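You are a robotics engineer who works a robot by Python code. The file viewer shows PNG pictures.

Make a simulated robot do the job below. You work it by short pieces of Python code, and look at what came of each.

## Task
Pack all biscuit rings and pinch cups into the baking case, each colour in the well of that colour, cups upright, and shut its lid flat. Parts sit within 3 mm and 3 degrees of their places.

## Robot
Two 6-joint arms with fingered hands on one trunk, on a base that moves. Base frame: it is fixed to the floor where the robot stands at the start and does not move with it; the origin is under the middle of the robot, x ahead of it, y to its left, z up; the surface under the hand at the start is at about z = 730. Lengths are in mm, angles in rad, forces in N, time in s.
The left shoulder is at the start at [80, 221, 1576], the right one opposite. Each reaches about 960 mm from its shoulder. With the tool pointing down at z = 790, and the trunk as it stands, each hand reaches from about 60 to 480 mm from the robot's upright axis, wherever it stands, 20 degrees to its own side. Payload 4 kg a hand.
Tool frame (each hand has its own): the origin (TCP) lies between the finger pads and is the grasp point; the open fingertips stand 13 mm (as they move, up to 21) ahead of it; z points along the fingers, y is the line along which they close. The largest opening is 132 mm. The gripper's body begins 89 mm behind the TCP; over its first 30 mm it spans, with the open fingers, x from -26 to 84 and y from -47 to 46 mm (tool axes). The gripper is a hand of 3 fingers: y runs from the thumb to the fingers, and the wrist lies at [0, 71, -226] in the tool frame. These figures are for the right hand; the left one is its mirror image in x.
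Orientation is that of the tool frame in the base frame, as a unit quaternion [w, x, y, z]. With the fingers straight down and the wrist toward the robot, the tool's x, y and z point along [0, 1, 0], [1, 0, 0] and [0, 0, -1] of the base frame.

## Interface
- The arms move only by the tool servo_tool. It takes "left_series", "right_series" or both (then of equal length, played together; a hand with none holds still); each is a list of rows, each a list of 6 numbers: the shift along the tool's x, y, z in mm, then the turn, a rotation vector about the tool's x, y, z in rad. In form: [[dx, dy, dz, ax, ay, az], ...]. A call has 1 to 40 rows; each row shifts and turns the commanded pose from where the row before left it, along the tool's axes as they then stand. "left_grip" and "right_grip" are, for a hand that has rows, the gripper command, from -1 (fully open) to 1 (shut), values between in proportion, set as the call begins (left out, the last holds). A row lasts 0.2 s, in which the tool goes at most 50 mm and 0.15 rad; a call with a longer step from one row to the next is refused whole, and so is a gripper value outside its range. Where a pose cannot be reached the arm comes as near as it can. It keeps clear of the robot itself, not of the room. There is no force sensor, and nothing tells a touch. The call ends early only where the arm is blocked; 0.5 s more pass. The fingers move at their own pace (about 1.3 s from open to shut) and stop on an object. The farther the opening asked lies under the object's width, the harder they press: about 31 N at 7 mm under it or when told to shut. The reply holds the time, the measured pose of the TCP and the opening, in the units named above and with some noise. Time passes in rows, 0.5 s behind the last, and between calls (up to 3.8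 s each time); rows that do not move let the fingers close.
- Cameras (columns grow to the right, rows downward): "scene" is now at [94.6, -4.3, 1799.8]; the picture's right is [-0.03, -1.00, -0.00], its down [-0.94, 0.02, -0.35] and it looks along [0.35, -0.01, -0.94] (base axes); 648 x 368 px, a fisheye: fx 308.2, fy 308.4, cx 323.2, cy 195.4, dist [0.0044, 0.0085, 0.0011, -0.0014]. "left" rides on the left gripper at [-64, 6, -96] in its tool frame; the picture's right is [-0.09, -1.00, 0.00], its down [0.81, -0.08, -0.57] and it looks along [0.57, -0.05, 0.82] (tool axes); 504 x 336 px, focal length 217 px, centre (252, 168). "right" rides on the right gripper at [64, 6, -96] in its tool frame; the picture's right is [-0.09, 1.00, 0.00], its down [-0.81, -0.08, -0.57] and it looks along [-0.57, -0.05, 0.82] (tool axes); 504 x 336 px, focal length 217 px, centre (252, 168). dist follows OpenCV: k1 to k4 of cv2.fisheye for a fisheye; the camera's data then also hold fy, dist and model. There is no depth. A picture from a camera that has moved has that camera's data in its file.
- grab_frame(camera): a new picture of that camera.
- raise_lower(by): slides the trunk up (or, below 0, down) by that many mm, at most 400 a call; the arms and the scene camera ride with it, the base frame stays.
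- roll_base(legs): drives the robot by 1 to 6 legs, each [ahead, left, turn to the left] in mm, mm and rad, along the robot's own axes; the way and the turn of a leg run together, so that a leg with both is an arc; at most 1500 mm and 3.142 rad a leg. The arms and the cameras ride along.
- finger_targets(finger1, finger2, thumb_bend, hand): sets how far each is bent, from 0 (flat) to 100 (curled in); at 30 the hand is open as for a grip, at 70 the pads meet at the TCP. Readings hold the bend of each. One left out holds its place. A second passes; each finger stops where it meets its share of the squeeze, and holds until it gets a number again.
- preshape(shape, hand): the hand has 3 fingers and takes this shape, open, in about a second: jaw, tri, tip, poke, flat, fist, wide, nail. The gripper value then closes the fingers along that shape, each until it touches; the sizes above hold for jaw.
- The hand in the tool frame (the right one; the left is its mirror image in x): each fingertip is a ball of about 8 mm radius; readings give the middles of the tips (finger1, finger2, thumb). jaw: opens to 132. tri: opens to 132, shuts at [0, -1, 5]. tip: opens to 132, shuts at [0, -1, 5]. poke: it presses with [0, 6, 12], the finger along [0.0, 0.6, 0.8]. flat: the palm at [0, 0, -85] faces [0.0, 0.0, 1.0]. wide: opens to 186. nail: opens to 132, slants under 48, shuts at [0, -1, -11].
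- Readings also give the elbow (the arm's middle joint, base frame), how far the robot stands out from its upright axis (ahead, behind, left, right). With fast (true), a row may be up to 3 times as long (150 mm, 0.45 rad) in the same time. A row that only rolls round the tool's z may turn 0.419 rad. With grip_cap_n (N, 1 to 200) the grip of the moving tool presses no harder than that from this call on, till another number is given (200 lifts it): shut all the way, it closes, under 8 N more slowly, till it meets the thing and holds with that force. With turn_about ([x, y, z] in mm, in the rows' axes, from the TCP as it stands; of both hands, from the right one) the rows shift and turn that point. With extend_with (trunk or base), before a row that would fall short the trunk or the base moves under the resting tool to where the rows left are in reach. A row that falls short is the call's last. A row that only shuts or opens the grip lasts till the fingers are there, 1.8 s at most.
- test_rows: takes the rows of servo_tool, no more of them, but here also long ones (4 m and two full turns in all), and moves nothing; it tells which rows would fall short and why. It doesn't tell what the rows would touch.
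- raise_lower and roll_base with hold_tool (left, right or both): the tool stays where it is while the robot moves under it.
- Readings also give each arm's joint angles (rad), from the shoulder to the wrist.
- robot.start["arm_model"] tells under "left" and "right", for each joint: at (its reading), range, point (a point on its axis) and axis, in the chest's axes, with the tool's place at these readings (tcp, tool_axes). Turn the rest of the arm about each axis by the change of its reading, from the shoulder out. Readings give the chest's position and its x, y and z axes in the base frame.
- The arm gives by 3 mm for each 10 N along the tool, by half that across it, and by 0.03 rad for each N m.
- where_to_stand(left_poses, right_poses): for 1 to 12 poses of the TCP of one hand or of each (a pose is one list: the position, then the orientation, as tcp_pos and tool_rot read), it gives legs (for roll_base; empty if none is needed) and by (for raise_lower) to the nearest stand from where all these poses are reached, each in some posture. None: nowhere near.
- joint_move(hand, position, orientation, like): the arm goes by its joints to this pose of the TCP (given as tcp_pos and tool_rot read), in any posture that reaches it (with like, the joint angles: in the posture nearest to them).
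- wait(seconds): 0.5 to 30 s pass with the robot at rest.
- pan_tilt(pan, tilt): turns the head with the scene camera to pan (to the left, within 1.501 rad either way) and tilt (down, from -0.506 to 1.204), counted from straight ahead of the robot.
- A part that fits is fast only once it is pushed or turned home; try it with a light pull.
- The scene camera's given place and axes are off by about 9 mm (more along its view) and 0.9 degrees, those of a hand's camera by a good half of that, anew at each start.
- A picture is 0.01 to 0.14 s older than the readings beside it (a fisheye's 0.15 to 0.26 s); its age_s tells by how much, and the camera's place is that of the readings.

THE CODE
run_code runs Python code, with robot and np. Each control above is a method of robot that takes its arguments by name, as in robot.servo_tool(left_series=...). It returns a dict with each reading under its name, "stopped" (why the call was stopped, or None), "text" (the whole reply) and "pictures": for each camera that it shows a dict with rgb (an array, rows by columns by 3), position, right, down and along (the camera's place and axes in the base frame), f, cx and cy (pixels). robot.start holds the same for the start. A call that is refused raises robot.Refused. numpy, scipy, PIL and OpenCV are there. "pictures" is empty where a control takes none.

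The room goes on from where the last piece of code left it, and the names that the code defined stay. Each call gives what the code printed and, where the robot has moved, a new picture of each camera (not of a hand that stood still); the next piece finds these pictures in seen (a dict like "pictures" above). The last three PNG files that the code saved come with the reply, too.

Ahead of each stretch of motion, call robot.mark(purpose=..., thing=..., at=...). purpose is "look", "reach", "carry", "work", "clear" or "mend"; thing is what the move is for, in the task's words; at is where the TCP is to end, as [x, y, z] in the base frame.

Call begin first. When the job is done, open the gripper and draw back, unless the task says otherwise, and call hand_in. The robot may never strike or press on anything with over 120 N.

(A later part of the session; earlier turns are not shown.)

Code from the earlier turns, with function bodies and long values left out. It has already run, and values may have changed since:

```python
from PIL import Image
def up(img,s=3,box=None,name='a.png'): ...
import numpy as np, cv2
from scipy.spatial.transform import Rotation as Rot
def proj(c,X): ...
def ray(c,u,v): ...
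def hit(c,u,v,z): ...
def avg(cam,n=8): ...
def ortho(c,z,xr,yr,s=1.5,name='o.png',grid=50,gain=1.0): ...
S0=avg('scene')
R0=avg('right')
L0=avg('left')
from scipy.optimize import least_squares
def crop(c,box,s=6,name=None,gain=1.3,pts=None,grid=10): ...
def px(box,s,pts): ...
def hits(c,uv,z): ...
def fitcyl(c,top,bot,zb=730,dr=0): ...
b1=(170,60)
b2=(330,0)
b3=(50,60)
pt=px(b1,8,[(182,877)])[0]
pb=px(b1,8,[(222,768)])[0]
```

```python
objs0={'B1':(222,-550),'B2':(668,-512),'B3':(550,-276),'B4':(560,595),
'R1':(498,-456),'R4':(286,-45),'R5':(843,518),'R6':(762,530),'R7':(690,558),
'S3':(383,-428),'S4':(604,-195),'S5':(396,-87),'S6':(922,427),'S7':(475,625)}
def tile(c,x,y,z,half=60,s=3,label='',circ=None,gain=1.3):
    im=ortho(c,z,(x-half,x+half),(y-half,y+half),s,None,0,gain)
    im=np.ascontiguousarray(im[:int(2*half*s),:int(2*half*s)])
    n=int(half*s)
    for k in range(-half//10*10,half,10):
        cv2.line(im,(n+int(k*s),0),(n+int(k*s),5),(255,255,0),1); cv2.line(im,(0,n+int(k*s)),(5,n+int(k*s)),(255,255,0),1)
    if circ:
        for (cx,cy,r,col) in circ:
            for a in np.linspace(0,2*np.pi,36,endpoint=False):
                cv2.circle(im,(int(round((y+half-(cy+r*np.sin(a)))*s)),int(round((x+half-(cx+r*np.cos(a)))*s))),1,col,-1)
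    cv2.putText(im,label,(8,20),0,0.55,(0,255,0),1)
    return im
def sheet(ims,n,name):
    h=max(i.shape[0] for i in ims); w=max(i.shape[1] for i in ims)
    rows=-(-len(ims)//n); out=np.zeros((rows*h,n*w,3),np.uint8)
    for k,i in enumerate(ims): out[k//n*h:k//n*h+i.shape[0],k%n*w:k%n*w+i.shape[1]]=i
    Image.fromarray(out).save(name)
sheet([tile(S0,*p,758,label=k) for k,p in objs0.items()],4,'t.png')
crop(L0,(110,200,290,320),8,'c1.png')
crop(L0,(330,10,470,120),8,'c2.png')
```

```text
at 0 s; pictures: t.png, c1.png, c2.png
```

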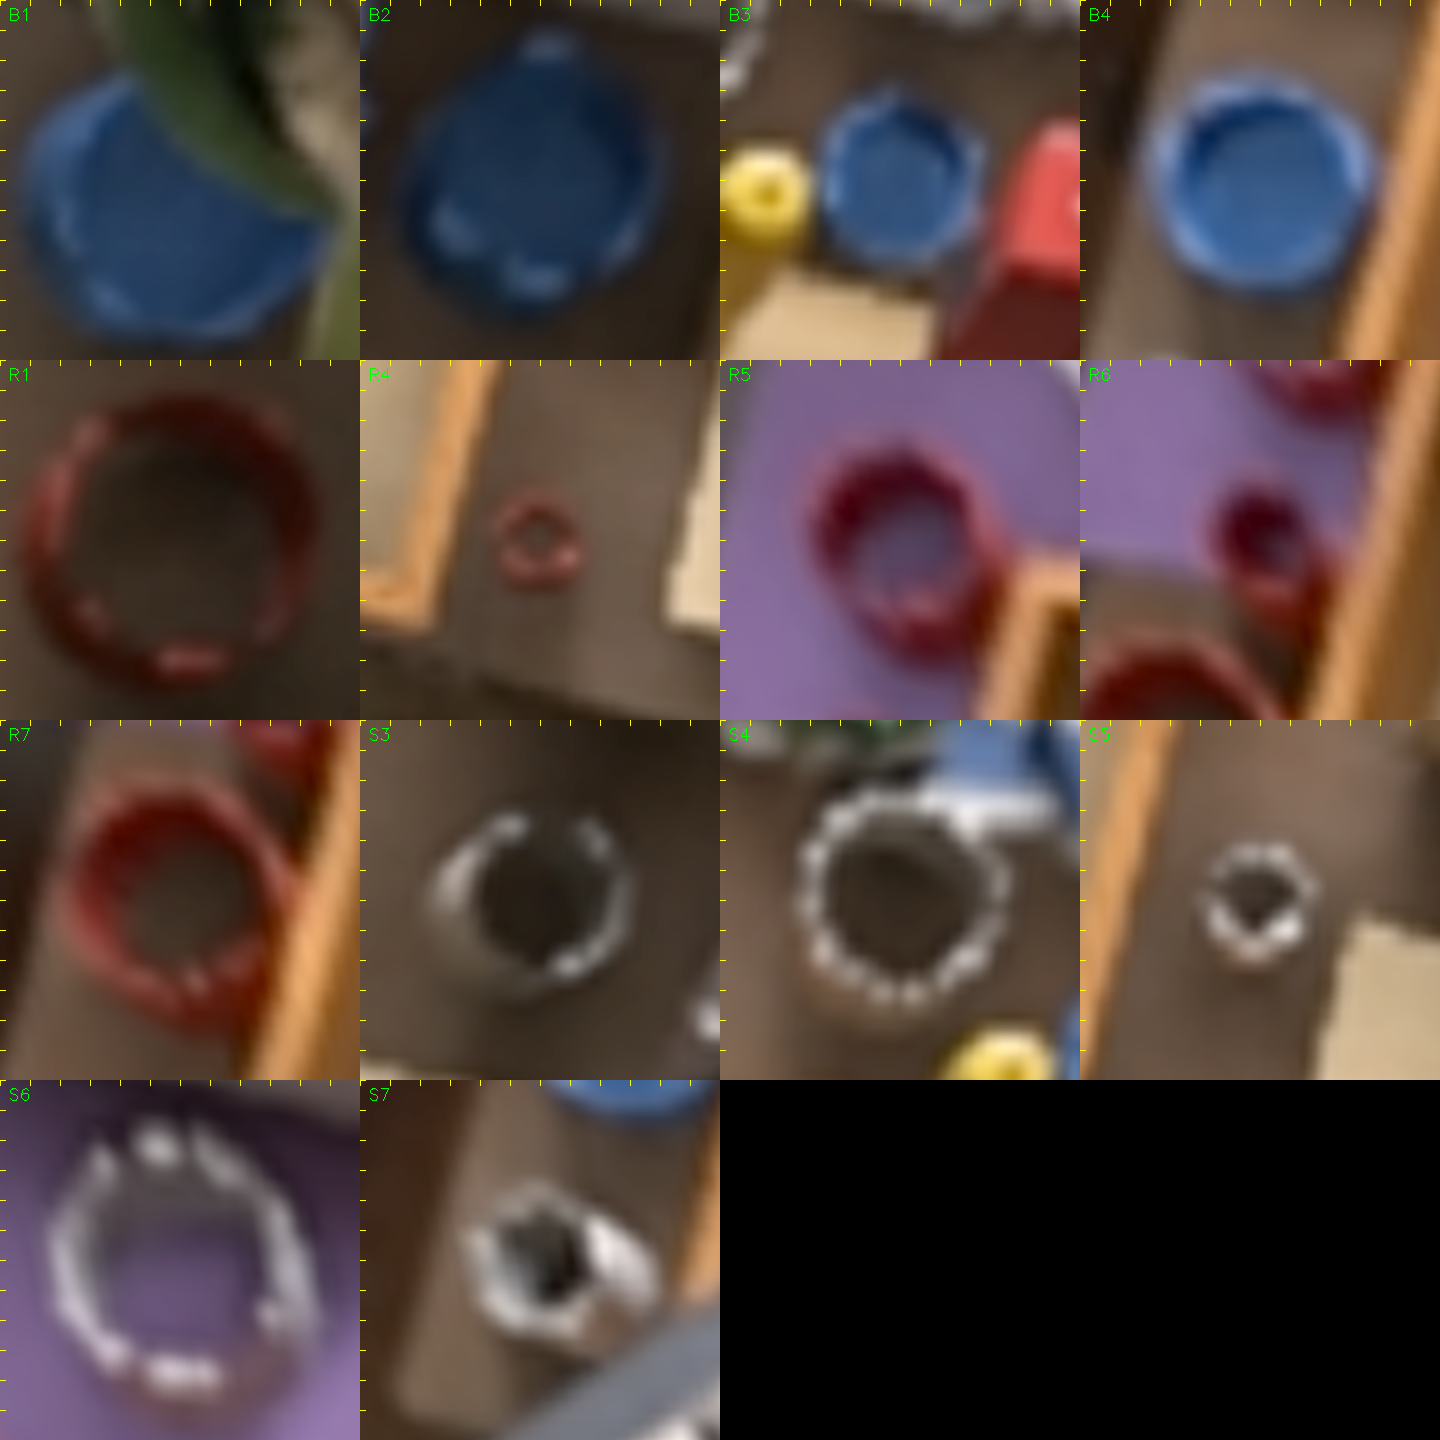

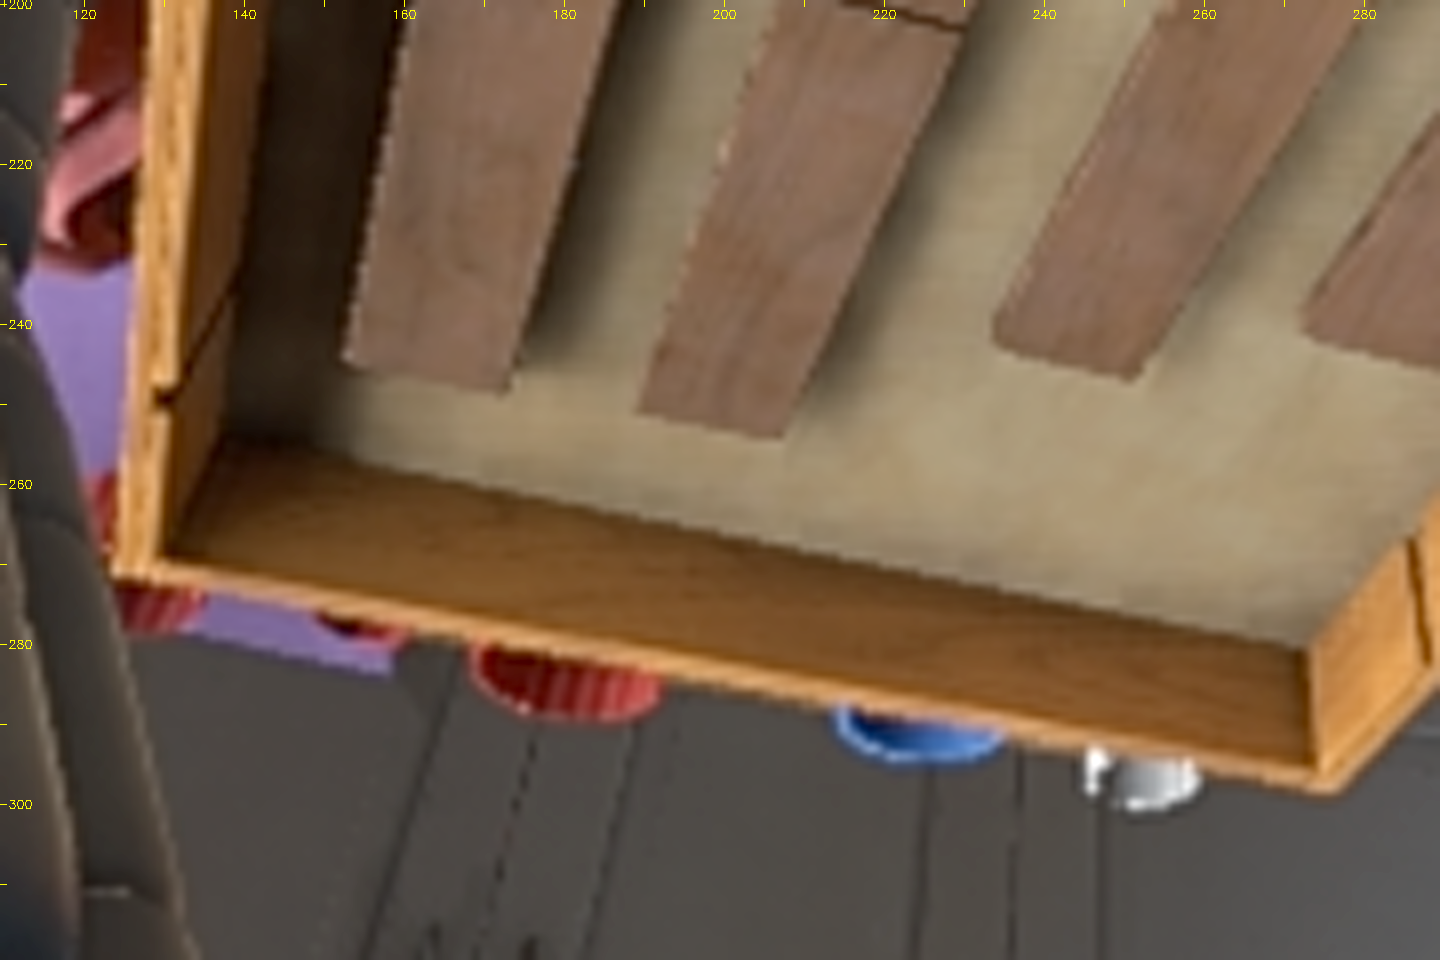

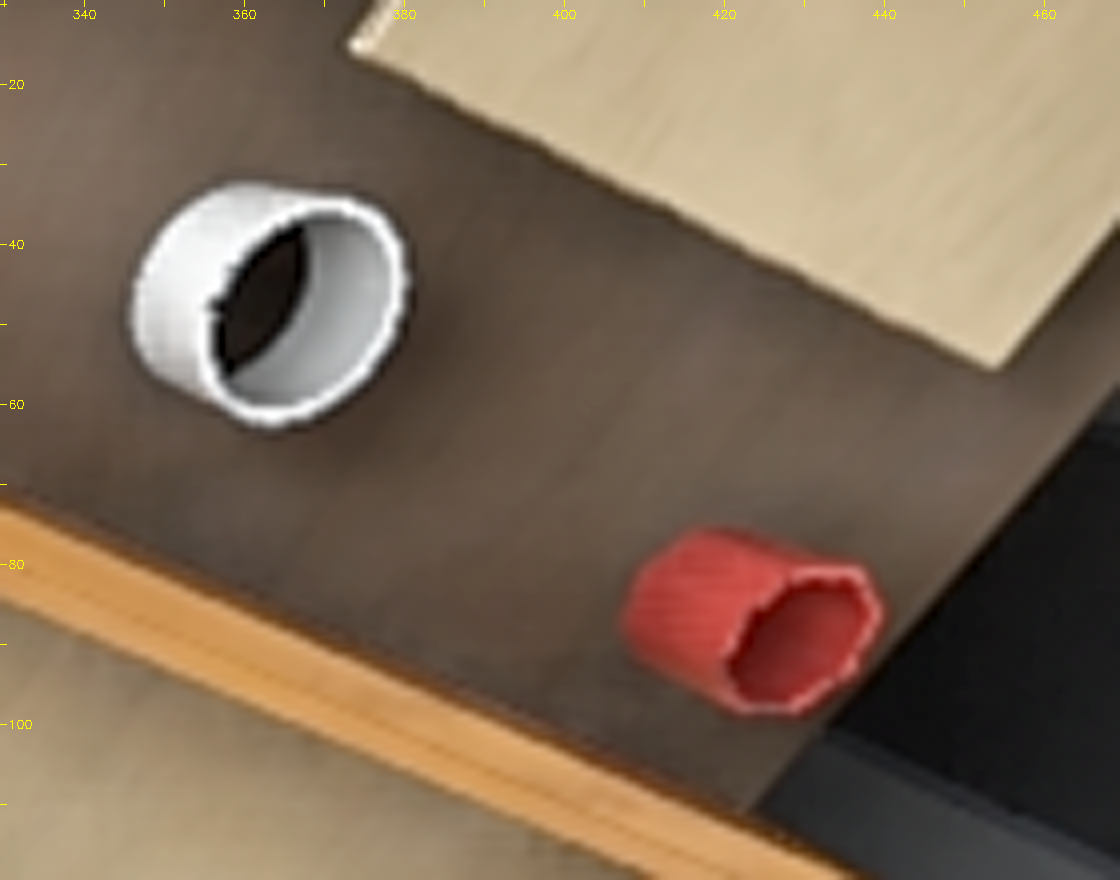

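```python
print('S1',fitcyl(R0,np.r_[px(b1,8,[(1153,1320),(1190,1240),(1260,1195),(1359,1162),(1190,1392),(1290,1430)]),px(b2,6,[(100,1230),(170,1255),(213,1310),(180,1375),(80,1425)])],np.r_[px(b1,8,[(1127,1220),(1160,1150),(1240,1098)])]))
print('R2',fitcyl(R0,px(b3,8,[(692,978),(760,1015),(800,1080),(795,1150),(740,1192),(670,1200)]),px(b3,8,[(720,870),(790,905),(840,970)])))
print('S5',fitcyl(L0,px((330,10),8,[(205,380),(215,305),(270,225),(330,195),(385,215),(410,280),(375,370),(290,425),(235,420)]),px((330,10),8,[(132,310),(150,250),(200,198),(245,183),(145,362)])))
print('R4',fitcyl(L0,px((330,10),8,[(723,665),(750,605),(800,568),(855,567),(884,610),(855,675),(800,712),(745,710)]),px((330,10),8,[(622,615),(640,570),(700,530),(635,645)])))
TH=np.radians(-14.6); U=np.array([np.cos(TH),np.sin(TH),0]); V=np.array([-np.sin(TH),np.cos(TH),0])
def uv_(p): return np.array([p[0]*U[0]+p[1]*U[1],p[0]*V[0]+p[1]*V[1]]+list(p[2:])).round(1)
def xy_(u,v,z=0): return u*U+v*V+np.array([0,0,z])
for nm,p,z in [('lfoot',(217,245),20),('rfoot',(442,294),20),('rfoot2',(485,294),20),('base',(320,279),150),('base',(320,279),300),('baseL',(277,293),250),('baseR',(365,293),250),('bin',(165,145),300),('cab',(100,235),0),('cab',(130,145),0)]:
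    h=hit(S0,*p,z); print(nm,h.round(0),uv_(h))
AM=robot.start['arm_model']
def rotm(a,t):
    a=np.asarray(a,float); n=np.linalg.norm(a)
    return np.eye(3) if n<1e-6 else Rot.from_rotvec(a/n*t).as_matrix()
def fk(hand,q):
    m=AM[hand]; R=np.eye(3); t=np.zeros(3); pts=[]
    for i in range(7):
        p=np.array(m['point'][i]); pts.append(R@p+t)
        Ri=rotm(m['axis'][i],q[i]-m['at'][i]); t=R@(p-Ri@p)+t; R=R@Ri
    return R@np.array(m['tcp'])+t, R@np.array(m['tool_axes']).T, np.array(pts)
def Rdown(psi):
    y=np.array([np.cos(psi),np.sin(psi),0]); z=np.array([0,0,-1.]); return np.stack([np.cross(y,z),y,z],1)
IDX=[0,1,3,4,5,6]
def ik(hand,p,R,q0=None):
    m=AM[hand]; rg=np.array(m['range'])[IDX]
    q0=np.array(m['at'] if q0 is None else q0,float)
    def full(x): q=np.zeros(7); q[IDX]=x; return q
    def res(x):
        a,b,_=fk(hand,full(x)); return np.r_[(a-p)/200,Rot.from_matrix(b@R.T).as_rotvec()]
    r=least_squares(res,np.clip(q0[IDX],rg[:,0]+1e-3,rg[:,1]-1e-3),bounds=(rg[:,0],rg[:,1]),max_nfev=40)
    return full(r.x),np.linalg.norm(r.fun)
for h in ('left','right'):
    a,b,pts=fk(h,AM[h]['at']); print(h,np.linalg.norm(pts[3]-pts[1]),np.linalg.norm(pts[5]-pts[3]))
crop(S0,(430,10,640,200),6,'c1.png')
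crop(S0,(0,0,648,368),2,'c2.png',gain=1.8,grid=20)
```

```text
S1 (array([ 569.4, -795.9,   94. ,   29.5]), np.float64(0.72))
R2 (array([ 203. , -689.8,   72.5,   30.8]), np.float64(0.67))
S5 (array([412.8, -93.2,  32.5,  33.2]), np.float64(0.43))
R4 (array([301.5, -51.3,  27. ,  30.9]), np.float64(0.5))
lfoot [449. 636.  20.] [274.2 728.8  20. ]
rfoot [ 111. -709.   20.] [ 285.7 -658.    20. ]
rfoot2 [   76. -1005.    20.] [ 326.9 -953.2   20. ]
base [234.  11. 150.] [223.2  70.  150. ]
base [221.  10. 300.] [211.3  65.4 300. ]
baseL [157. 227. 250.] [ 94.5 258.8 250. ]
baseR [ 146. -211.  250.] [ 194.6 -167.7  250. ]
bin [1007.  950.  300.] [ 734.8 1172.6  300. ]
cab [ 500. 1595.    0.] [  81.6 1669.8    0. ]
cab [1220. 1477.    0.] [ 808.1 1736.7    0. ]
left 376.93959728317213 344.13302660453854
right 376.8880337713045 344.11075252017343
at 0 s; pictures: c1.png, c2.png
```

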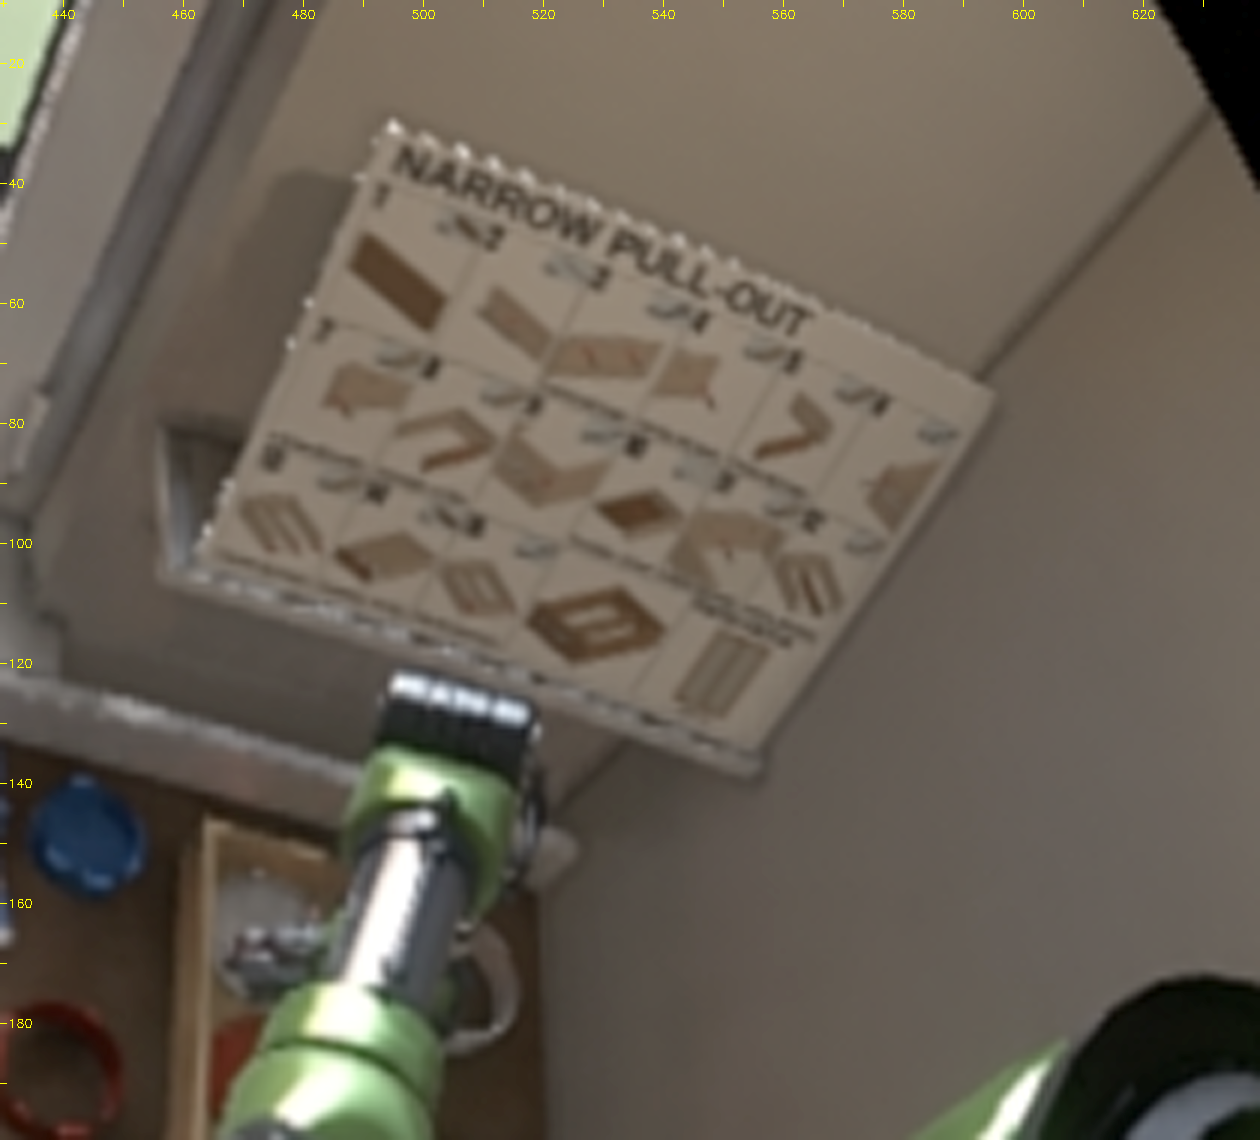

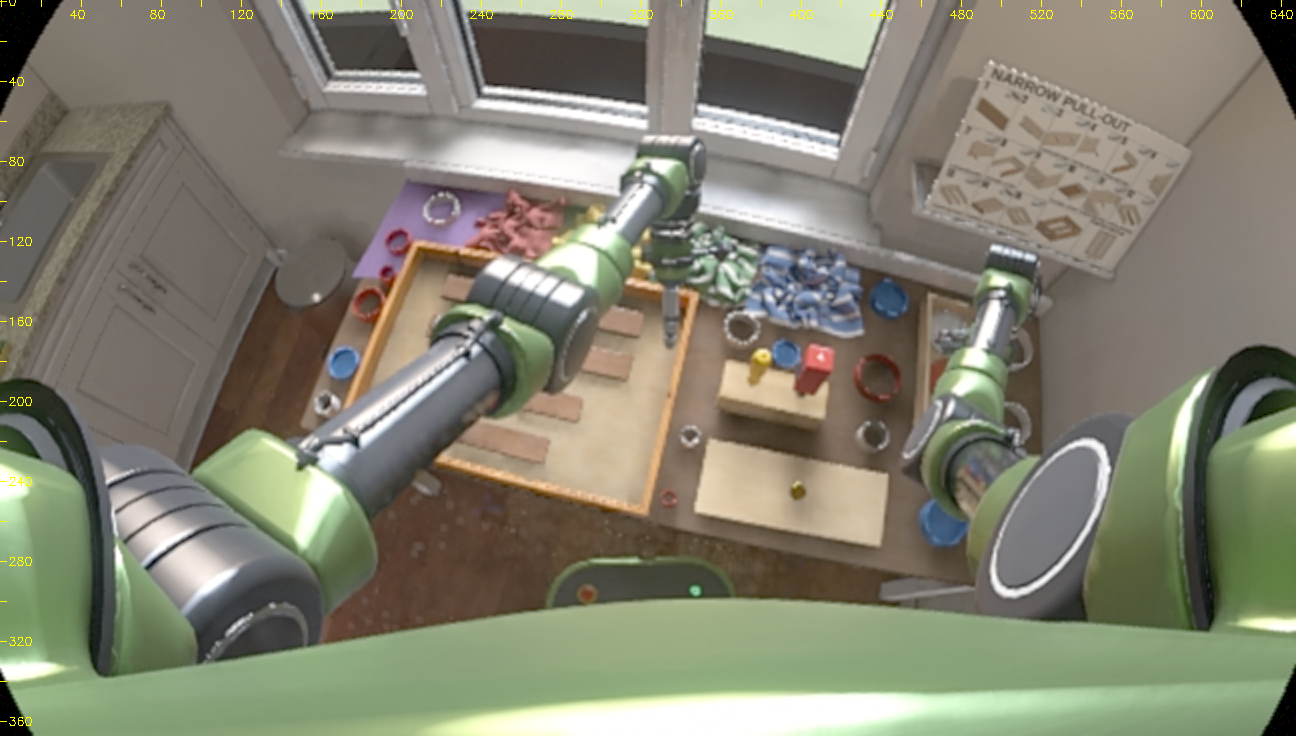

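```python
def hit_u(c,px_,py_,u):
    d=ray(c,px_,py_); t=(u-c['position']@U)/(d@U); return c['position']+t*d
for uw in (880,910,940):
    a=hit_u(S0,456,81,uw); b=hit(S0,457,105,a[2]); c_=hit(S0,556,138,a[2]); 
    print(uw,'ledge',uv_(a),uv_(b),uv_(c_),'corner',uv_(hit_u(S0,632,28,uw)),uv_(hit_u(S0,525,141,uw)),'board top',uv_(hit_u(S0,495,30,uw)))
print('upstand',uv_(hit_u(R0,500,133,862)),uv_(hit_u(R0,460,175,862)))
def sub1(w,a,b):
    a=a-w*(w@a); b=b-w*(w@b); return np.arctan2(w@np.cross(a,b),a@b)
def wrap(a): return (a+np.pi)%(2*np.pi)-np.pi
def ika(hand,p,R):
    m=AM[hand]; at=np.array(m['at']); P=np.array(m['point']); A=np.array(m['axis'],float)
    A=A/np.maximum(np.linalg.norm(A,axis=1,keepdims=True),1e-9)
    T0=np.array(m['tool_axes']).T; W0=P[5]; wt=T0.T@(W0-np.array(m['tcp']))
    W=p+R@wt; S=P[1]; E=P[3]
    l1=np.linalg.norm(E-S); l2=np.linalg.norm(W0-E); d=np.linalg.norm(W-S)
    c=(d*d-l1*l1-l2*l2)/(2*l1*l2)
    if abs(c)>1: return []
    e0=sub1(A[3],E-S,W0-E); d4=np.sign(e0)*np.arccos(c)-e0
    W1=E+rotm(A[3],d4)@(W0-E)
    d1=sub1(A[0],W0-S,W-S); R1=rotm(A[0],d1)
    d2=sub1(A[1],W1-S,R1.T@(W-S))
    Ra=R1@rotm(A[1],d2)@rotm(A[3],d4); Rw=Ra.T@R@T0.T
    w1,w2,w3=A[4],A[5],A[6]; a=w3; b=Rw@w3; k=w1@w2
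    al=(k*(w2@a)-w1@b)/(k*k-1); be=(k*(w1@b)-w2@a)/(k*k-1); cr=np.cross(w1,w2)
    g2=(1-al*al-be*be-2*al*be*k)/(cr@cr); out=[]
    for sg in (1,-1):
        z=al*w1+be*w2+sg*np.sqrt(max(g2,0))*cr
        d6=sub1(w2,a,z); d5=sub1(w1,z,b); Rr=(rotm(w1,d5)@rotm(w2,d6)).T@Rw
        t=np.cross(w3,[0.3,0.5,0.1]); d7=sub1(w3,t,Rr@t)
        q=wrap(at+np.array([d1,d2,0,d4,d5,d6,d7])); rg=np.array(m['range'])
        mg=np.min(np.minimum(q-rg[:,0],rg[:,1]-q)[IDX]); out.append((q,mg))
    return out
def inchest(st,p,R):
    # st=(u,v,heading rel. table in deg, chest z)
    h=TH+np.radians(st[2]); C=rotm([0,0,1],h); o=xy_(st[0],st[1],st[3])+C@np.array([5,0,0])
    return C.T@(p-o),C.T@R
def yawmap(hand,st,u,v,zs=(755,830),mg=0.05):
    s=''
    for ps in range(-180,180,10):
        ok=[True,True]
        for z in zs:
            sol=ika(hand,*inchest(st,xy_(u,v,z),Rdown(TH+np.radians(ps))))
            if not sol: ok=[False,False]; break
            o=[False,False]
            for q,m in sol:
                if m>mg: o[int(q[5]>0)]=True
            ok=[ok[0] and o[0],ok[1] and o[1]]
        s+='.-+*'[ok[0]+2*ok[1]]+('|' if (ps+10)%90==0 else '')
    return s
TG={'Wb':(538,-485),'Wr':(642,-485),'Ws':(746,-485),'R4':(304,26),'S5':(423,14),'S4':(645,-40),'B3':(615,-130),'lid':(355,-195),'S3':(490,-320),'R1':(610,-320),'B2':(791,-338),'B1':(361,-483),'R2':(370,-616),'R3':(462,-613),'S2':(576,-622),'S1':(752,-627)}
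for st in [(30,-300,0,1400),(30,-300,0,1250),(60,-300,0,1320)]:
    print(st,'   psi -180..-100 | -90..-10 | 0..80 | 90..170')
    for k,p in TG.items(): print('%4s'%k,'R',yawmap('right',st,*p),'  L',yawmap('left',st,*p))
```

```text
880 ledge [ 880.  -267.5 1044. ] [ 770.3 -269.8 1044. ] [ 767.9 -679.4 1044. ] corner [ 880.  -686.8 1513.8] [ 880.  -683.9  830.8] board top [ 880.  -304.4 1299. ]
910 ledge [ 910.  -278.5 1015.2] [ 796.1 -280.8 1015.2] [ 793.7 -706.  1015.2] corner [ 910.  -713.7 1502.9] [ 910.  -710.7  793.8] board top [ 910.  -316.8 1279.9]
940 ledge [ 940.  -289.4  986.4] [ 822.  -291.9  986.4] [ 819.4 -732.7  986.4] corner [ 940.  -740.6 1492. ] [ 940.  -737.5  756.9] board top [ 940.  -329.1 1260.9]
upstand [ 862.  -405.2  790. ] [ 862.  -473.2  787.7]
(30, -300, 0, 1400)    psi -180..-100 | -90..-10 | 0..80 | 90..170
  Wb R ..-******|**.......|........*|********-|   L ****.....|.........|......***|***-..-**|
  Wr R ..-******|****.....|.......**|********-|   L .........|.........|.........|.........|
  Ws R ..-**....|.........|.........|......**-|   L .........|.........|.........|.........|
  R4 R *****--.-|-*******.|.........|.......**|   L **-.-****|****.....|.........|...******|
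  S5 R ****--.--|****.....|.........|.........|   L -..-*****|***......|.........|.********|
  S4 R .........|.........|.........|.........|   L ..-******|****.....|.......**|********-|
  B3 R **--.-**.|.........|.........|.........|   L .-*******|**.......|......***|*******-.|
 lid R ****-..-*|*******..|.........|....*****|   L ********.|.........|......***|*****-..-|
  S3 R *-..--***|*****....|.........|..*******|   L ********.|.........|.....****|****-..--|
  R1 R --.--****|******...|........*|*********|   L *********|.........|.....****|*****-..-|
  B2 R .........|.........|.........|.........|   L .........|.........|.........|.........|
  B1 R -.-******|**.......|.........|.*******-|   L ******...|.........|..*******|*--.--***|
  R2 R ********.|.........|.......**|*****--.-|   L **.......|.........|....*****|*-..-****|
  R3 R -********|.........|.......**|******-..|   L .........|.........|.........|**-..-**.|
  S2 R --*******|*........|......***|******-..|   L .........|.........|.........|.........|
  S1 R --.......|.........|.........|......*-.|   L .........|.........|.........|.........|
(30, -300, 0, 1250)    psi -180..-100 | -90..-10 | 0..80 | 90..170
  Wb R ..-*****.|.........|.........|...****--|   L ******...|.........|.....****|**--..--*|
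  Wr R ..-******|.........|.........|.******--|   L *****....|.........|......***|***--..-*|
  Ws R ..-******|***......|........*|*******--|   L .........|.........|.........|.........|
  R4 R *****-...|-*******.|.........|.......**|   L .........|.........|.........|.........|
  S5 R ****-..--|********.|.........|.....****|   L -..--****|.........|.........|....*****|
  S4 R **--..-**|.........|.........|.........|   L ..--*****|*........|.........|.******--|
  B3 R **-..--**|******...|.........|..*******|   L .--*****.|.........|.........|.*****--.|
 lid R ***--..-*|****.....|.........|........*|   L ..**.....|.........|.........|***......|
  S3 R *-..--***|**.......|.........|.....****|   L *****....|.........|........*|****-..--|
  R1 R --..-****|**.......|.........|...******|   L -******..|.........|.......**|****--..-|
  B2 R -..-****.|.........|.........|.....***-|   L -........|.........|.........|....*--.-|
  B1 R .......*.|.........|.........|....*....|   L ***......|.........|.....****|*--..-***|
  R2 R ..***....|.........|.........|.***.....|   L ****.....|.........|..*******|--..--***|
  R3 R -*****...|.........|.........|.*****-..|   L ******...|.........|..*******|*--..-***|
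  S2 R --*****..|.........|.........|******-..|   L .........|.........|.........|**--.--**|
  S1 R .-*******|*........|.......**|******--.|   L .........|.........|.........|.........|
(60, -300, 0, 1320)    psi -180..-100 | -90..-10 | 0..80 | 90..170
  Wb R ..-******|*........|.........|.*******-|   L *******..|.........|...******|**--..-**|
  Wr R ..-******|*........|.........|*******--|   L ****.....|.........|.......**|***--.--*|
  Ws R ..-******|***......|........*|*******--|   L .........|.........|.........|.........|
  R4 R *****--..|-********|*........|......***|   L **....***|***......|.........|.....****|
  S5 R ****--..-|*********|.........|....*****|   L -..--****|*........|.........|...******|
  S4 R ..*-..-*.|.........|.........|.........|   L ..-******|**.......|.........|*******--|
  B3 R **--.--**|******...|.........|...******|   L .-*******|.........|.........|******--.|
 lid R ****-..--|******...|.........|.......**|   L ******...|.........|........*|*****-.--|
  S3 R *--.--***|***......|.........|....*****|   L ******...|.........|......***|****-..--|
  R1 R --..-****|***......|.........|..*******|   L ********.|.........|......***|****--..-|
  B2 R -..-***..|.........|.........|......***|   L -........|.........|.........|.....--.-|
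  B1 R -.-******|.........|.........|..******-|   L ***......|.........|...******|*-..--***|
  R2 R ******...|.........|........*|*****-..-|   L *****....|.........|.********|--..-****|
  R3 R -******..|.........|.........|*****--..|   L ****.....|.........|...******|*--.--***|
  S2 R --******.|.........|........*|******-..|   L .........|.........|.........|..--.--..|
  S1 R --*******|.........|........*|******--.|   L .........|.........|.........|.........|
at 0 s; pictures: none, as the robot has not moved
```

```python
def pose(rd,hand):
    q=rd[hand+'_tool_rot']; return np.array(rd[hand+'_tcp_pos'],float),Rot.from_quat([q[1],q[2],q[3],q[0]]).as_matrix()
g=robot.grab_frame(camera='right'); print(g.keys()); print(g['text'])
p,R=pose(robot.start,'right')
c=robot.start['pictures']['right']
ct=dict(c); ct['position']=R.T@(c['position']-p)
for k in ('right','down','along'): ct[k]=R.T@c[k]
print(ct['position'],ct['right'],ct['down'],ct['along'])
def hitx(c,u,v,x):
    d=ray(c,u,v); return c['position']+d*(x-c['position'][0])/d[0]
for x in (21,23): print(x,hitx(ct,405.3,119.2,x).round(1),hitx(ct,426.2,162.8,x).round(1),hitx(ct,394,158,x).round(1),hitx(ct,462,175,x).round(1),hitx(ct,384,119,x).round(1),hitx(ct,427,126,x).round(1))
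tips=np.array(robot.start['right_fingertips'])
def ballpts(c,P,r,n=40):
    d=P-c['position']; L=np.linalg.norm(d); d=d/L; a=np.cross(d,[0,0,1.]); a/=np.linalg.norm(a); b=np.cross(d,a)
    t=np.linspace(0,2*np.pi,n,endpoint=False)[:,None]; rr=r*np.sqrt(1-r*r/L/L)
    return proj(c,P-d*r*r/L+rr*(np.cos(t)*a+np.sin(t)*b))
ct['rgb']=R0['rgb']
crop(ct,(0,60,504,336),3,'c1.png',gain=1.6,pts=[(ballpts(ct,t,8),(0,255,0)) for t in tips],grid=20)
p,R=pose(robot.start,'left'); c=robot.start['pictures']['left']
cl=dict(c); cl['position']=R.T@(c['position']-p)
for k in ('right','down','along'): cl[k]=R.T@c[k]
print(cl['position'],cl['right'],cl['down'],cl['along'])
cl['rgb']=L0['rgb']
crop(cl,(0,60,504,336),3,'c2.png',gain=1.6,pts=[(ballpts(cl,t,8),(0,255,0)) for t in np.array(robot.start['left_fingertips'])],grid=20)
```

```text
dict_keys(['stopped', 'text', 'taken', 'pictures'])
taken
[ 64.9          6.63292908 -94.41914134] [-0.0925      0.99569969 -0.00151669] [-0.8154     -0.07652346 -0.57378582] [-0.5715     -0.05188352  0.81895005]
21 [21.  71.5 -2.7] [ 21.   59.2 -36.1] [ 21.   51.2 -32.1] [ 21.   64.8 -43.4] [21.  63.3 -0.6] [ 21.   75.6 -10.9]
23 [23.  68.5 -6.9] [ 23.   56.8 -38.8] [ 23.   49.2 -34.9] [ 23.   62.1 -45.7] [23.  60.7 -4.9] [ 23.   72.5 -14.7]
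[-61.62759162   6.22759162 -96.39272303] [-0.0927022  -0.9956978   0.00205445] [ 0.81562557 -0.07712557 -0.57337914] [ 0.57108491 -0.05148491  0.81926771]
at 0 s; pictures: c1.png, c2.png
```

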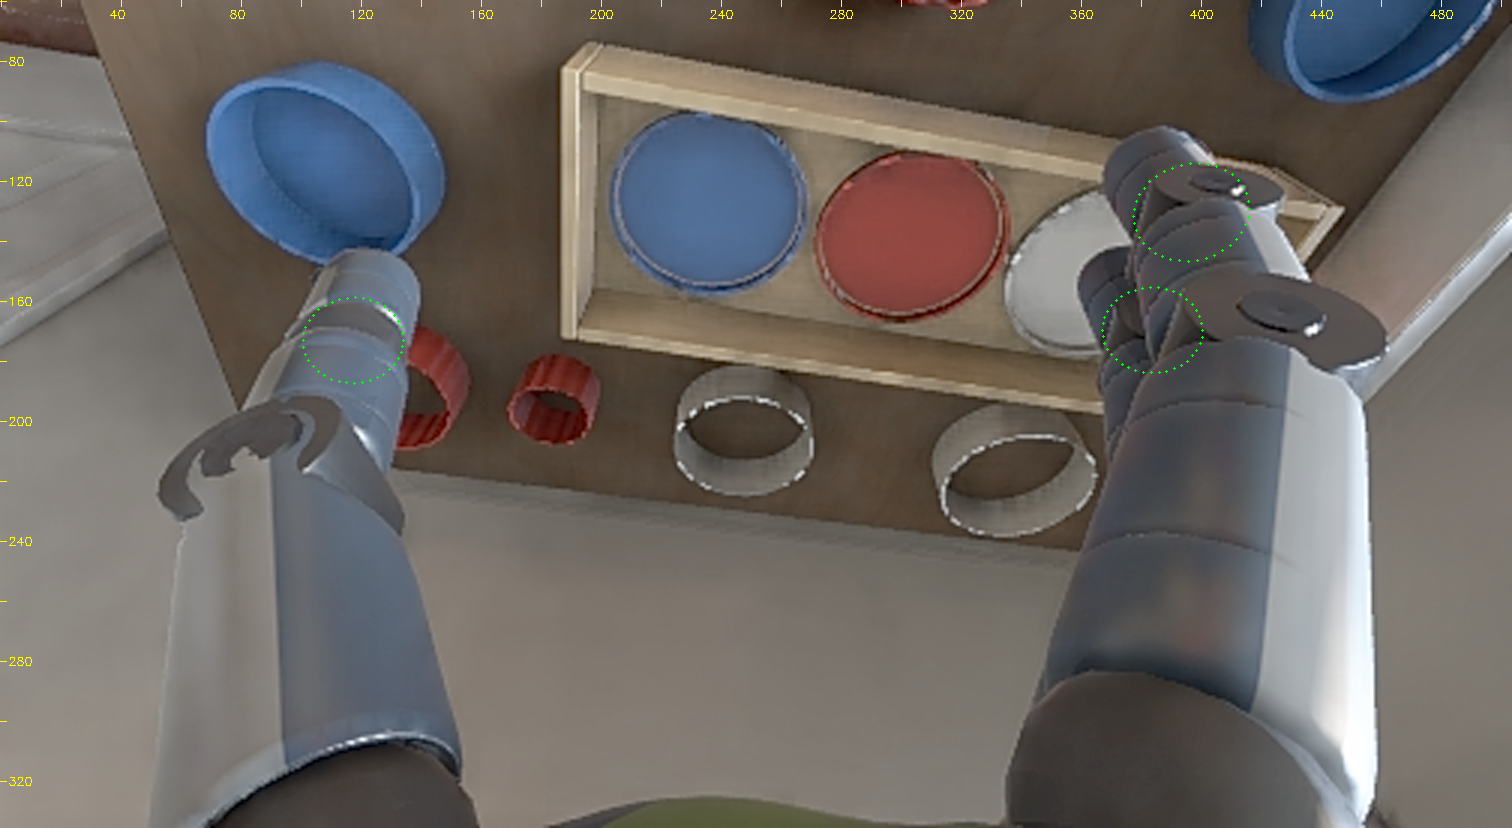

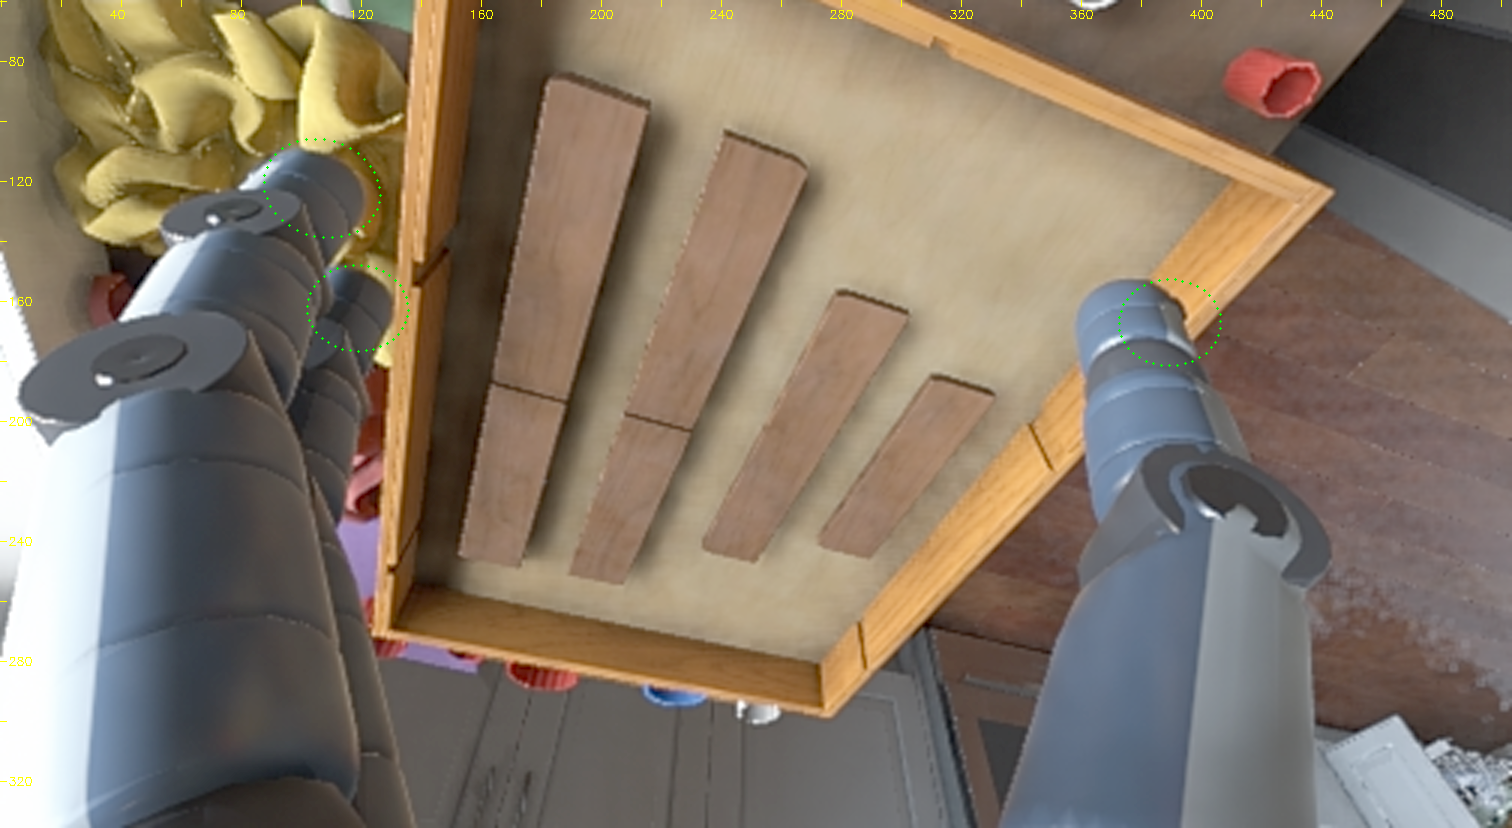

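```python
for cam in ('right','left','scene'):
    fs=[robot.grab_frame(camera=cam)['pictures'][cam] for _ in range(6)]
    print(cam,np.array([np.r_[f['position'],f['along']] for f in fs]))
    print(np.mean(np.std([f['rgb'].astype(float) for f in fs],0)))
print([a for a in dir(robot) if not a.startswith('_')])
r=robot.test_rows(right_series=[[0,0,10,0,0,0]])
print(r['text'])
```

```text
right [[ 4.3600e+02 -4.6220e+02  1.0363e+03 -5.4200e-02 -5.7150e-01 -8.1880e-01]
 [ 4.3600e+02 -4.6220e+02  1.0363e+03 -5.4200e-02 -5.7150e-01 -8.1880e-01]
 [ 4.3600e+02 -4.6220e+02  1.0363e+03 -5.4200e-02 -5.7150e-01 -8.1880e-01]
 [ 4.3600e+02 -4.6220e+02  1.0363e+03 -5.4200e-02 -5.7150e-01 -8.1880e-01]
 [ 4.3600e+02 -4.6220e+02  1.0363e+03 -5.4200e-02 -5.7150e-01 -8.1880e-01]
 [ 4.3600e+02 -4.6220e+02  1.0363e+03 -5.4200e-02 -5.7150e-01 -8.1880e-01]]
2.045428471030738
left [[ 5.6620e+02 -1.1480e+02  1.0826e+03 -5.3800e-02  5.7340e-01 -8.1750e-01]
 [ 5.6620e+02 -1.1480e+02  1.0826e+03 -5.3800e-02  5.7340e-01 -8.1750e-01]
 [ 5.6620e+02 -1.1480e+02  1.0826e+03 -5.3800e-02  5.7340e-01 -8.1750e-01]
 [ 5.6620e+02 -1.1480e+02  1.0826e+03 -5.3800e-02  5.7340e-01 -8.1750e-01]
 [ 5.6620e+02 -1.1480e+02  1.0826e+03 -5.3800e-02  5.7340e-01 -8.1750e-01]
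 [ 5.6620e+02 -1.1480e+02  1.0826e+03 -5.3800e-02  5.7340e-01 -8.1750e-01]]
4.463202305930482
scene [[ 9.4600e+01 -4.3000e+00  1.7998e+03  3.4730e-01 -7.6000e-03 -9.3770e-01]
 [ 9.4600e+01 -4.3000e+00  1.7998e+03  3.4730e-01 -7.6000e-03 -9.3770e-01]
 [ 9.4600e+01 -4.3000e+00  1.7998e+03  3.4730e-01 -7.6000e-03 -9.3770e-01]
 [ 9.4600e+01 -4.3000e+00  1.7998e+03  3.4730e-01 -7.6000e-03 -9.3770e-01]
 [ 9.4600e+01 -4.3000e+00  1.7998e+03  3.4730e-01 -7.6000e-03 -9.3770e-01]
 [ 9.4600e+01 -4.3000e+00  1.7998e+03  3.4730e-01 -7.6000e-03 -9.3770e-01]]
0.6737676268705753
['Refused', 'start']
every row is in reach
right fingertips at the last pose, as now bent (base frame): [[503.0, -514.0, 928.0], [503.0, -538.0, 928.0], [354.0, -526.0, 929.0]]
at 0 s; pictures: scene
```

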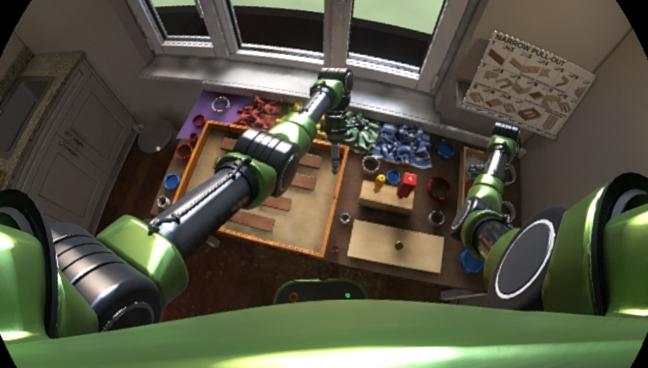

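```python
from scipy.spatial.transform import Slerp
ST=dict(robot.start)   # latest readings
def upd(r):
    global ST
    ST.update({k:v for k,v in r.items() if k not in('pictures',)})
    if r.get('stopped'): print('STOPPED',r['stopped'])
    return r
def Rd(deg): return Rdown(TH+np.radians(deg))      # yaw given in the table's frame
def yaw_of(R): return np.degrees(wrap(np.arctan2(R[1,1],R[0,1])-TH))
def chest(dz=0): return np.array(ST['chest position'])+[0,0,dz],np.array(ST['chest axes']).T
def stand_chest(st):
    C=rotm([0,0,1],TH+np.radians(st[2])); return xy_(st[0],st[1],st[3])+C@np.array([5,0,0]),C
# obstacles in table frame: boxes (u0,u1,v0,v1,z0,z1), upright cylinders (u,v,r,z1)
BOX={'table':(250,862,-715,770,690,730),'upstand':(862,900,-715,770,700,795),'backwall':(900,1100,-900,-270,0,2000),'window':(1000,1100,-300,1200,0,2000),
 'ledge':(790,900,-715,-272,975,1030),'board':(810,900,-715,-300,1030,1130),'board2':(840,900,-715,-300,1130,1300),'rwall':(-500,1100,-900,-718,0,2000),
 'block':(478,565,-222,-25,730,790)}
CYL={'redtool':(522,-165,34,955),'yeltool':(525,-75,20,925)}
def sdist(P,skip=()):
    Q=np.stack([P@U,P@V,P[:,2]],1); out={}
    for k,b in BOX.items():
        if k in skip: continue
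        lo=np.array(b[0::2]); hi=np.array(b[1::2]); d=np.maximum(lo-Q,Q-hi)
        out[k]=np.linalg.norm(np.maximum(d,0),axis=1)+np.minimum(d.max(1),0)
    for k,c in CYL.items():
        if k in skip: continue
        d=np.stack([np.hypot(Q[:,0]-c[0],Q[:,1]-c[1])-c[2],Q[:,2]-c[3]],1)
        out[k]=np.linalg.norm(np.maximum(d,0),axis=1)+np.minimum(d.max(1),0)
    return out
def seg(a,b,r0,r1,n): 
    t=np.linspace(0,1,n)[:,None]; return np.c_[np.array(a)*(1-t)+np.array(b)*t,r0*(1-t)+r1*t]
def fingers(op):
    yt=op/2+8; zt=13-8*((yt-41)/33)**2
    ym=np.interp(yt,[8,74],[32,59]); zm=np.interp(yt,[8,41,74],[-36,-34,-41]); out=[]
    for x,s in ((12,1),(-12,1),(0,-1)):
        out+= [seg([x,s*yt,zt],[x,s*ym,zm],8,10.5,8),seg([x,s*ym,zm],[x,s*35,-88],10.5,12,5)]
    return np.vstack(out)
def handsph(hand,op):
    sx=1 if hand=='right' else -1
    S=[fingers(op),seg([0,-20,-112],[0,20,-112],30,30,3),seg([0,8,-145],[0,71,-226],40,50,5),seg([sx*30,6,-112],[sx*64,6,-106],22,24,3)]
    return np.vstack(S)
def solve(hand,p,R,ch):
    sol=[s for s in ika(hand,ch[1].T@(p-ch[0]),ch[1].T@R) if s[0][5]<0]
    return sol[0] if sol else (None,-9)
def body(hand,p,R,op,ch):
    H=handsph(hand,op); S=[np.c_[H[:,:3]@R.T+p,H[:,3]]]
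    q,mg=solve(hand,p,R,ch)
    if q is not None:
        pts=fk(hand,q)[2]@ch[1].T+ch[0]; S+=[seg(pts[3],pts[5],58,42,8),seg(pts[1],pts[3],55,62,6)]
    return np.vstack(S),q,mg
def check(hand,poses,op=132,ch=None,skip=(),show=True,other=None):
    ch=ch or chest(); best={}; mm=9; qs=[]
    for i,(p,R) in enumerate(poses):
        S,q,mg=body(hand,p,R,op,ch); mm=min(mm,mg); qs.append(q)
        for k,d in sdist(S[:,:3],skip).items():
            m=(d-S[:,3]).min()
            if m<best.get(k,(1e9,))[0]: best[k]=(round(m),i)
        if other is not None:
            O=other[min(i,len(other)-1)]; m=(np.linalg.norm(S[:,None,:3]-O[None,:,:3],axis=2)-S[:,None,3]-O[None,:,3]).min()
            if m<best.get('other',(1e9,))[0]: best['other']=(round(m),i)
    jump=max([np.abs(a-b).max() for a,b in zip(qs,qs[1:]) if a is not None and b is not None]+[0])
    near=sorted(best.items(),key=lambda t:t[1][0])[:5]
    if show: print(hand,'n',len(poses),'joint margin %.2f'%mm,'max step %.2f'%jump,near)
    return mm,near
def path(p0,R0_,way,step=40,astep=0.13,blend=30,n=None,ease=True):
    # way: list of (position, R); corners rounded; returns poses, one for each row
    Ps=[np.array(p0,float)]+[np.array(w[0],float) for w in way]; Rs=[R0_]+[w[1] for w in way]
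    dense=[];DR=[]
    for i in range(len(Ps)-1):
        rv=Rot.from_matrix(Rs[i+1]@Rs[i].T).as_rotvec(); L=max(np.linalg.norm(Ps[i+1]-Ps[i]),np.linalg.norm(rv)*step/astep,1e-3)
        k=max(int(L),2)
        for t in np.arange(k)/k: dense.append(Ps[i]+t*(Ps[i+1]-Ps[i])); DR.append(Rot.from_rotvec(rv*t).as_matrix()@Rs[i])
    dense.append(Ps[-1]); DR.append(Rs[-1]); dense=np.array(dense); N=len(dense)
    sm=dense.copy()
    if blend and len(way)>1:
        for i in range(N):
            w=min(blend,i,N-1-i); sm[i]=dense[i-w:i+w+1].mean(0)
    n=n or int(np.ceil((N-1)/step*(1.25 if ease else 1)))+(1 if ease else 0)
    t=np.arange(1,n+1)/n
    if ease:
        a=0.2; vm=1/(1-a); s=np.where(t<a,vm*t*t/(2*a),np.where(t>1-a,1-vm*(1-t)**2/(2*a),vm*(t-a/2)))
    else: s=t
    out=[]
    for x in s*(N-1):
        i=min(int(x),N-2); f=x-i
        out.append((sm[i]*(1-f)+sm[i+1]*f,Rot.from_rotvec(Rot.from_matrix(DR[i+1]@DR[i].T).as_rotvec()*f).as_matrix()@DR[i]))
    return out
def torows(p,R,poses):
    rows=[]
    for p1,R1 in poses:
        rows.append([float(x) for x in np.r_[R.T@(p1-p),Rot.from_matrix(R.T@R1).as_rotvec()]]); p,R=p1,R1
    return rows
pr,Rr=pose(ST,'right'); pl,Rl=pose(ST,'left')
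print(uv_(pr),yaw_of(Rr),uv_(pl),yaw_of(Rl))
for z in (1320,1290):
  st=(0,0,14.6,z); print(z)
  for k in ('Wb','Wr','Ws','B1','B2','R4','S5'): print('%4s'%k,'R',yawmap('right',st,*TG[k]))
  for p in [(350,300),(400,350),(400,420),(450,400)]: print(p,'L',yawmap('left',st,*p,zs=(900,960)))
```

```text
[ 548.1 -401.9  941.9] 14.600000000000009 [555.   89.9 986.4] 14.600229252352253
1320
  Wb R ******...|.........|.....****|***--..-*|
  Wr R *********|.........|....*****|****--.--|
  Ws R ***......|.........|.........|..***-..-|
  B1 R ****.....|.........|.....****|**-..--**|
  B2 R --***....|.........|.........|...***-..|
  R4 R ***--..-*|*****....|.........|.......**|
  S5 R **-..-***|***......|.........|.....****|
(350, 300) L ...-**...|.........|.........|......**-|
(400, 350) L -...-***.|.........|.........|......***|
(400, 420) L *-..--***|.........|.........|......***|
(450, 400) L -...-****|.........|.........|.....****|
1290
  Wb R ******...|.........|......***|***--..-*|
  Wr R ********.|.........|.....****|****--.--|
  Ws R ****.....|.........|.........|.****-..-|
  B1 R ***......|.........|.....****|**-..--**|
  B2 R --****...|.........|.........|.*****-..|
  R4 R ***--..-*|****.....|.........|.......**|
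  S5 R **-..-***|***......|.........|.....****|
(350, 300) L .........|.........|.........|.......*.|
(400, 350) L -...-*...|.........|.........|.......**|
(400, 420) L *-...-**.|.........|.........|.......**|
(450, 400) L -...-***.|.........|.........|......***|
at 0 s; pictures: none, as the robot has not moved
```

```python
PR=path(pr,Rr,[(xy_(361,-478,885),Rd(110))]); PL=path(pl,Rl,[(xy_(450,400,930),Rd(-120))])
n=max(len(PR),len(PL)); n+=n%2
PR=path(pr,Rr,[(xy_(361,-478,885),Rd(110))],n=n); PL=path(pl,Rl,[(xy_(450,400,930),Rd(-120))],n=n)
check('right',PR); check('left',PL)
check('right',PR[-1:],ch=chest(-280)); check('left',PL[-1:],ch=chest(-280))
print(robot.test_rows(right_series=torows(pr,Rr,PR),left_series=torows(pl,Rl,PL))['text'])
print(np.abs(torows(pl,Rl,PL)).max(0))
```

```text
right n 24 joint margin 0.00 max step 0.12 [('table', (142, 22)), ('redtool', (144, 0)), ('board', (147, 0)), ('rwall', (162, 23)), ('ledge', (165, 0))]
left n 24 joint margin -0.08 max step 0.15 [('yeltool', (138, 0)), ('table', (187, 22)), ('redtool', (193, 0)), ('block', (207, 0)), ('upstand', (290, 0))]
right n 1 joint margin 0.16 max step 0.00 [('table', (142, 0)), ('rwall', (162, 0)), ('block', (234, 0)), ('redtool', (238, 0)), ('yeltool', (307, 0))]
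left n 1 joint margin 0.22 max step 0.00 [('table', (173, 0)), ('block', (376, 0)), ('upstand', (389, 0)), ('yeltool', (389, 0)), ('redtool', (452, 0))]
left hand would fall short: row 5, 6, 7, 8, 9, 10, 11, 12, 13, 14, 15, 16, 17, 18, 19, 20, 21, 22, 24 (row 5: joint 5 at its end (1 is at the shoulder); short by 17.0 mm and 0.122 rad; another posture of the arm reaches the last pose; with extend_with the robot looks for a place from which the rows are in reach)
left fingertips at the last pose, as now bent (base frame): [[474.0, 232.0, 925.0], [491.0, 215.0, 925.0], [587.0, 329.0, 926.0]]
right fingertips at the last pose, as now bent (base frame): [[210.0, -480.0, 880.0], [234.0, -478.0, 880.0], [236.0, -627.0, 881.0]]
[1.57668916e+01 1.70311935e+01 2.99089078e+00 2.45455038e-04
 1.00668448e-04 1.22354652e-01]
at 0 s; pictures: scene
```

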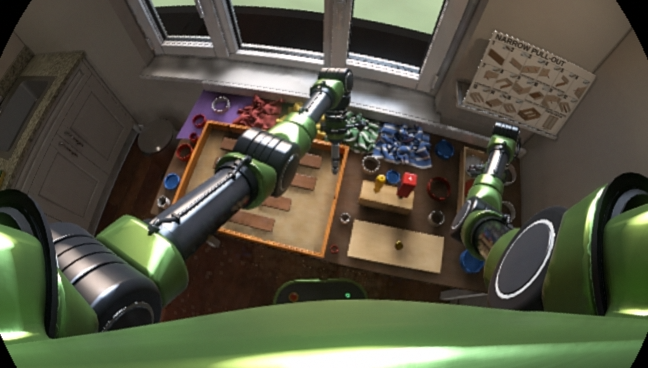

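```python
for via in [(520,200,920,-10),(500,200,900,-10),(520,160,930,0),(500,220,910,-25)]:
    PL=path(pl,Rl,[(xy_(*via[:3]),Rd(via[3])),(xy_(450,400,910),Rd(-120))],n=26)
    check('left',PL); print(np.abs(torows(pl,Rl,PL)).max(0).round(3))
```

```text
left n 26 joint margin 0.07 max step 0.14 [('yeltool', (138, 0)), ('table', (167, 23)), ('redtool', (193, 0)), ('block', (207, 0)), ('upstand', (285, 5))]
[2.7532e+01 1.2480e+01 1.6351e+01 1.0000e-03 1.0000e-03 1.1300e-01]
left n 26 joint margin 0.07 max step 0.13 [('yeltool', (138, 0)), ('table', (158, 7)), ('redtool', (193, 0)), ('block', (206, 1)), ('upstand', (288, 3))]
[2.6116e+01 1.2692e+01 2.0449e+01 1.0000e-03 1.0000e-03 1.1600e-01]
left n 26 joint margin 0.04 max step 0.13 [('yeltool', (138, 0)), ('table', (167, 23)), ('redtool', (193, 0)), ('block', (205, 1)), ('upstand', (287, 3))]
[2.2297e+01 1.3794e+01 1.6295e+01 1.0000e-03 1.0000e-03 1.1600e-01]
left n 26 joint margin 0.03 max step 0.14 [('yeltool', (138, 0)), ('table', (167, 9)), ('redtool', (193, 0)), ('block', (207, 0)), ('upstand', (289, 1))]
[2.1045e+01 1.3787e+01 1.2547e+01 1.0000e-03 0.0000e+00 1.1300e-01]
at 0 s; pictures: none, as the robot has not moved
```

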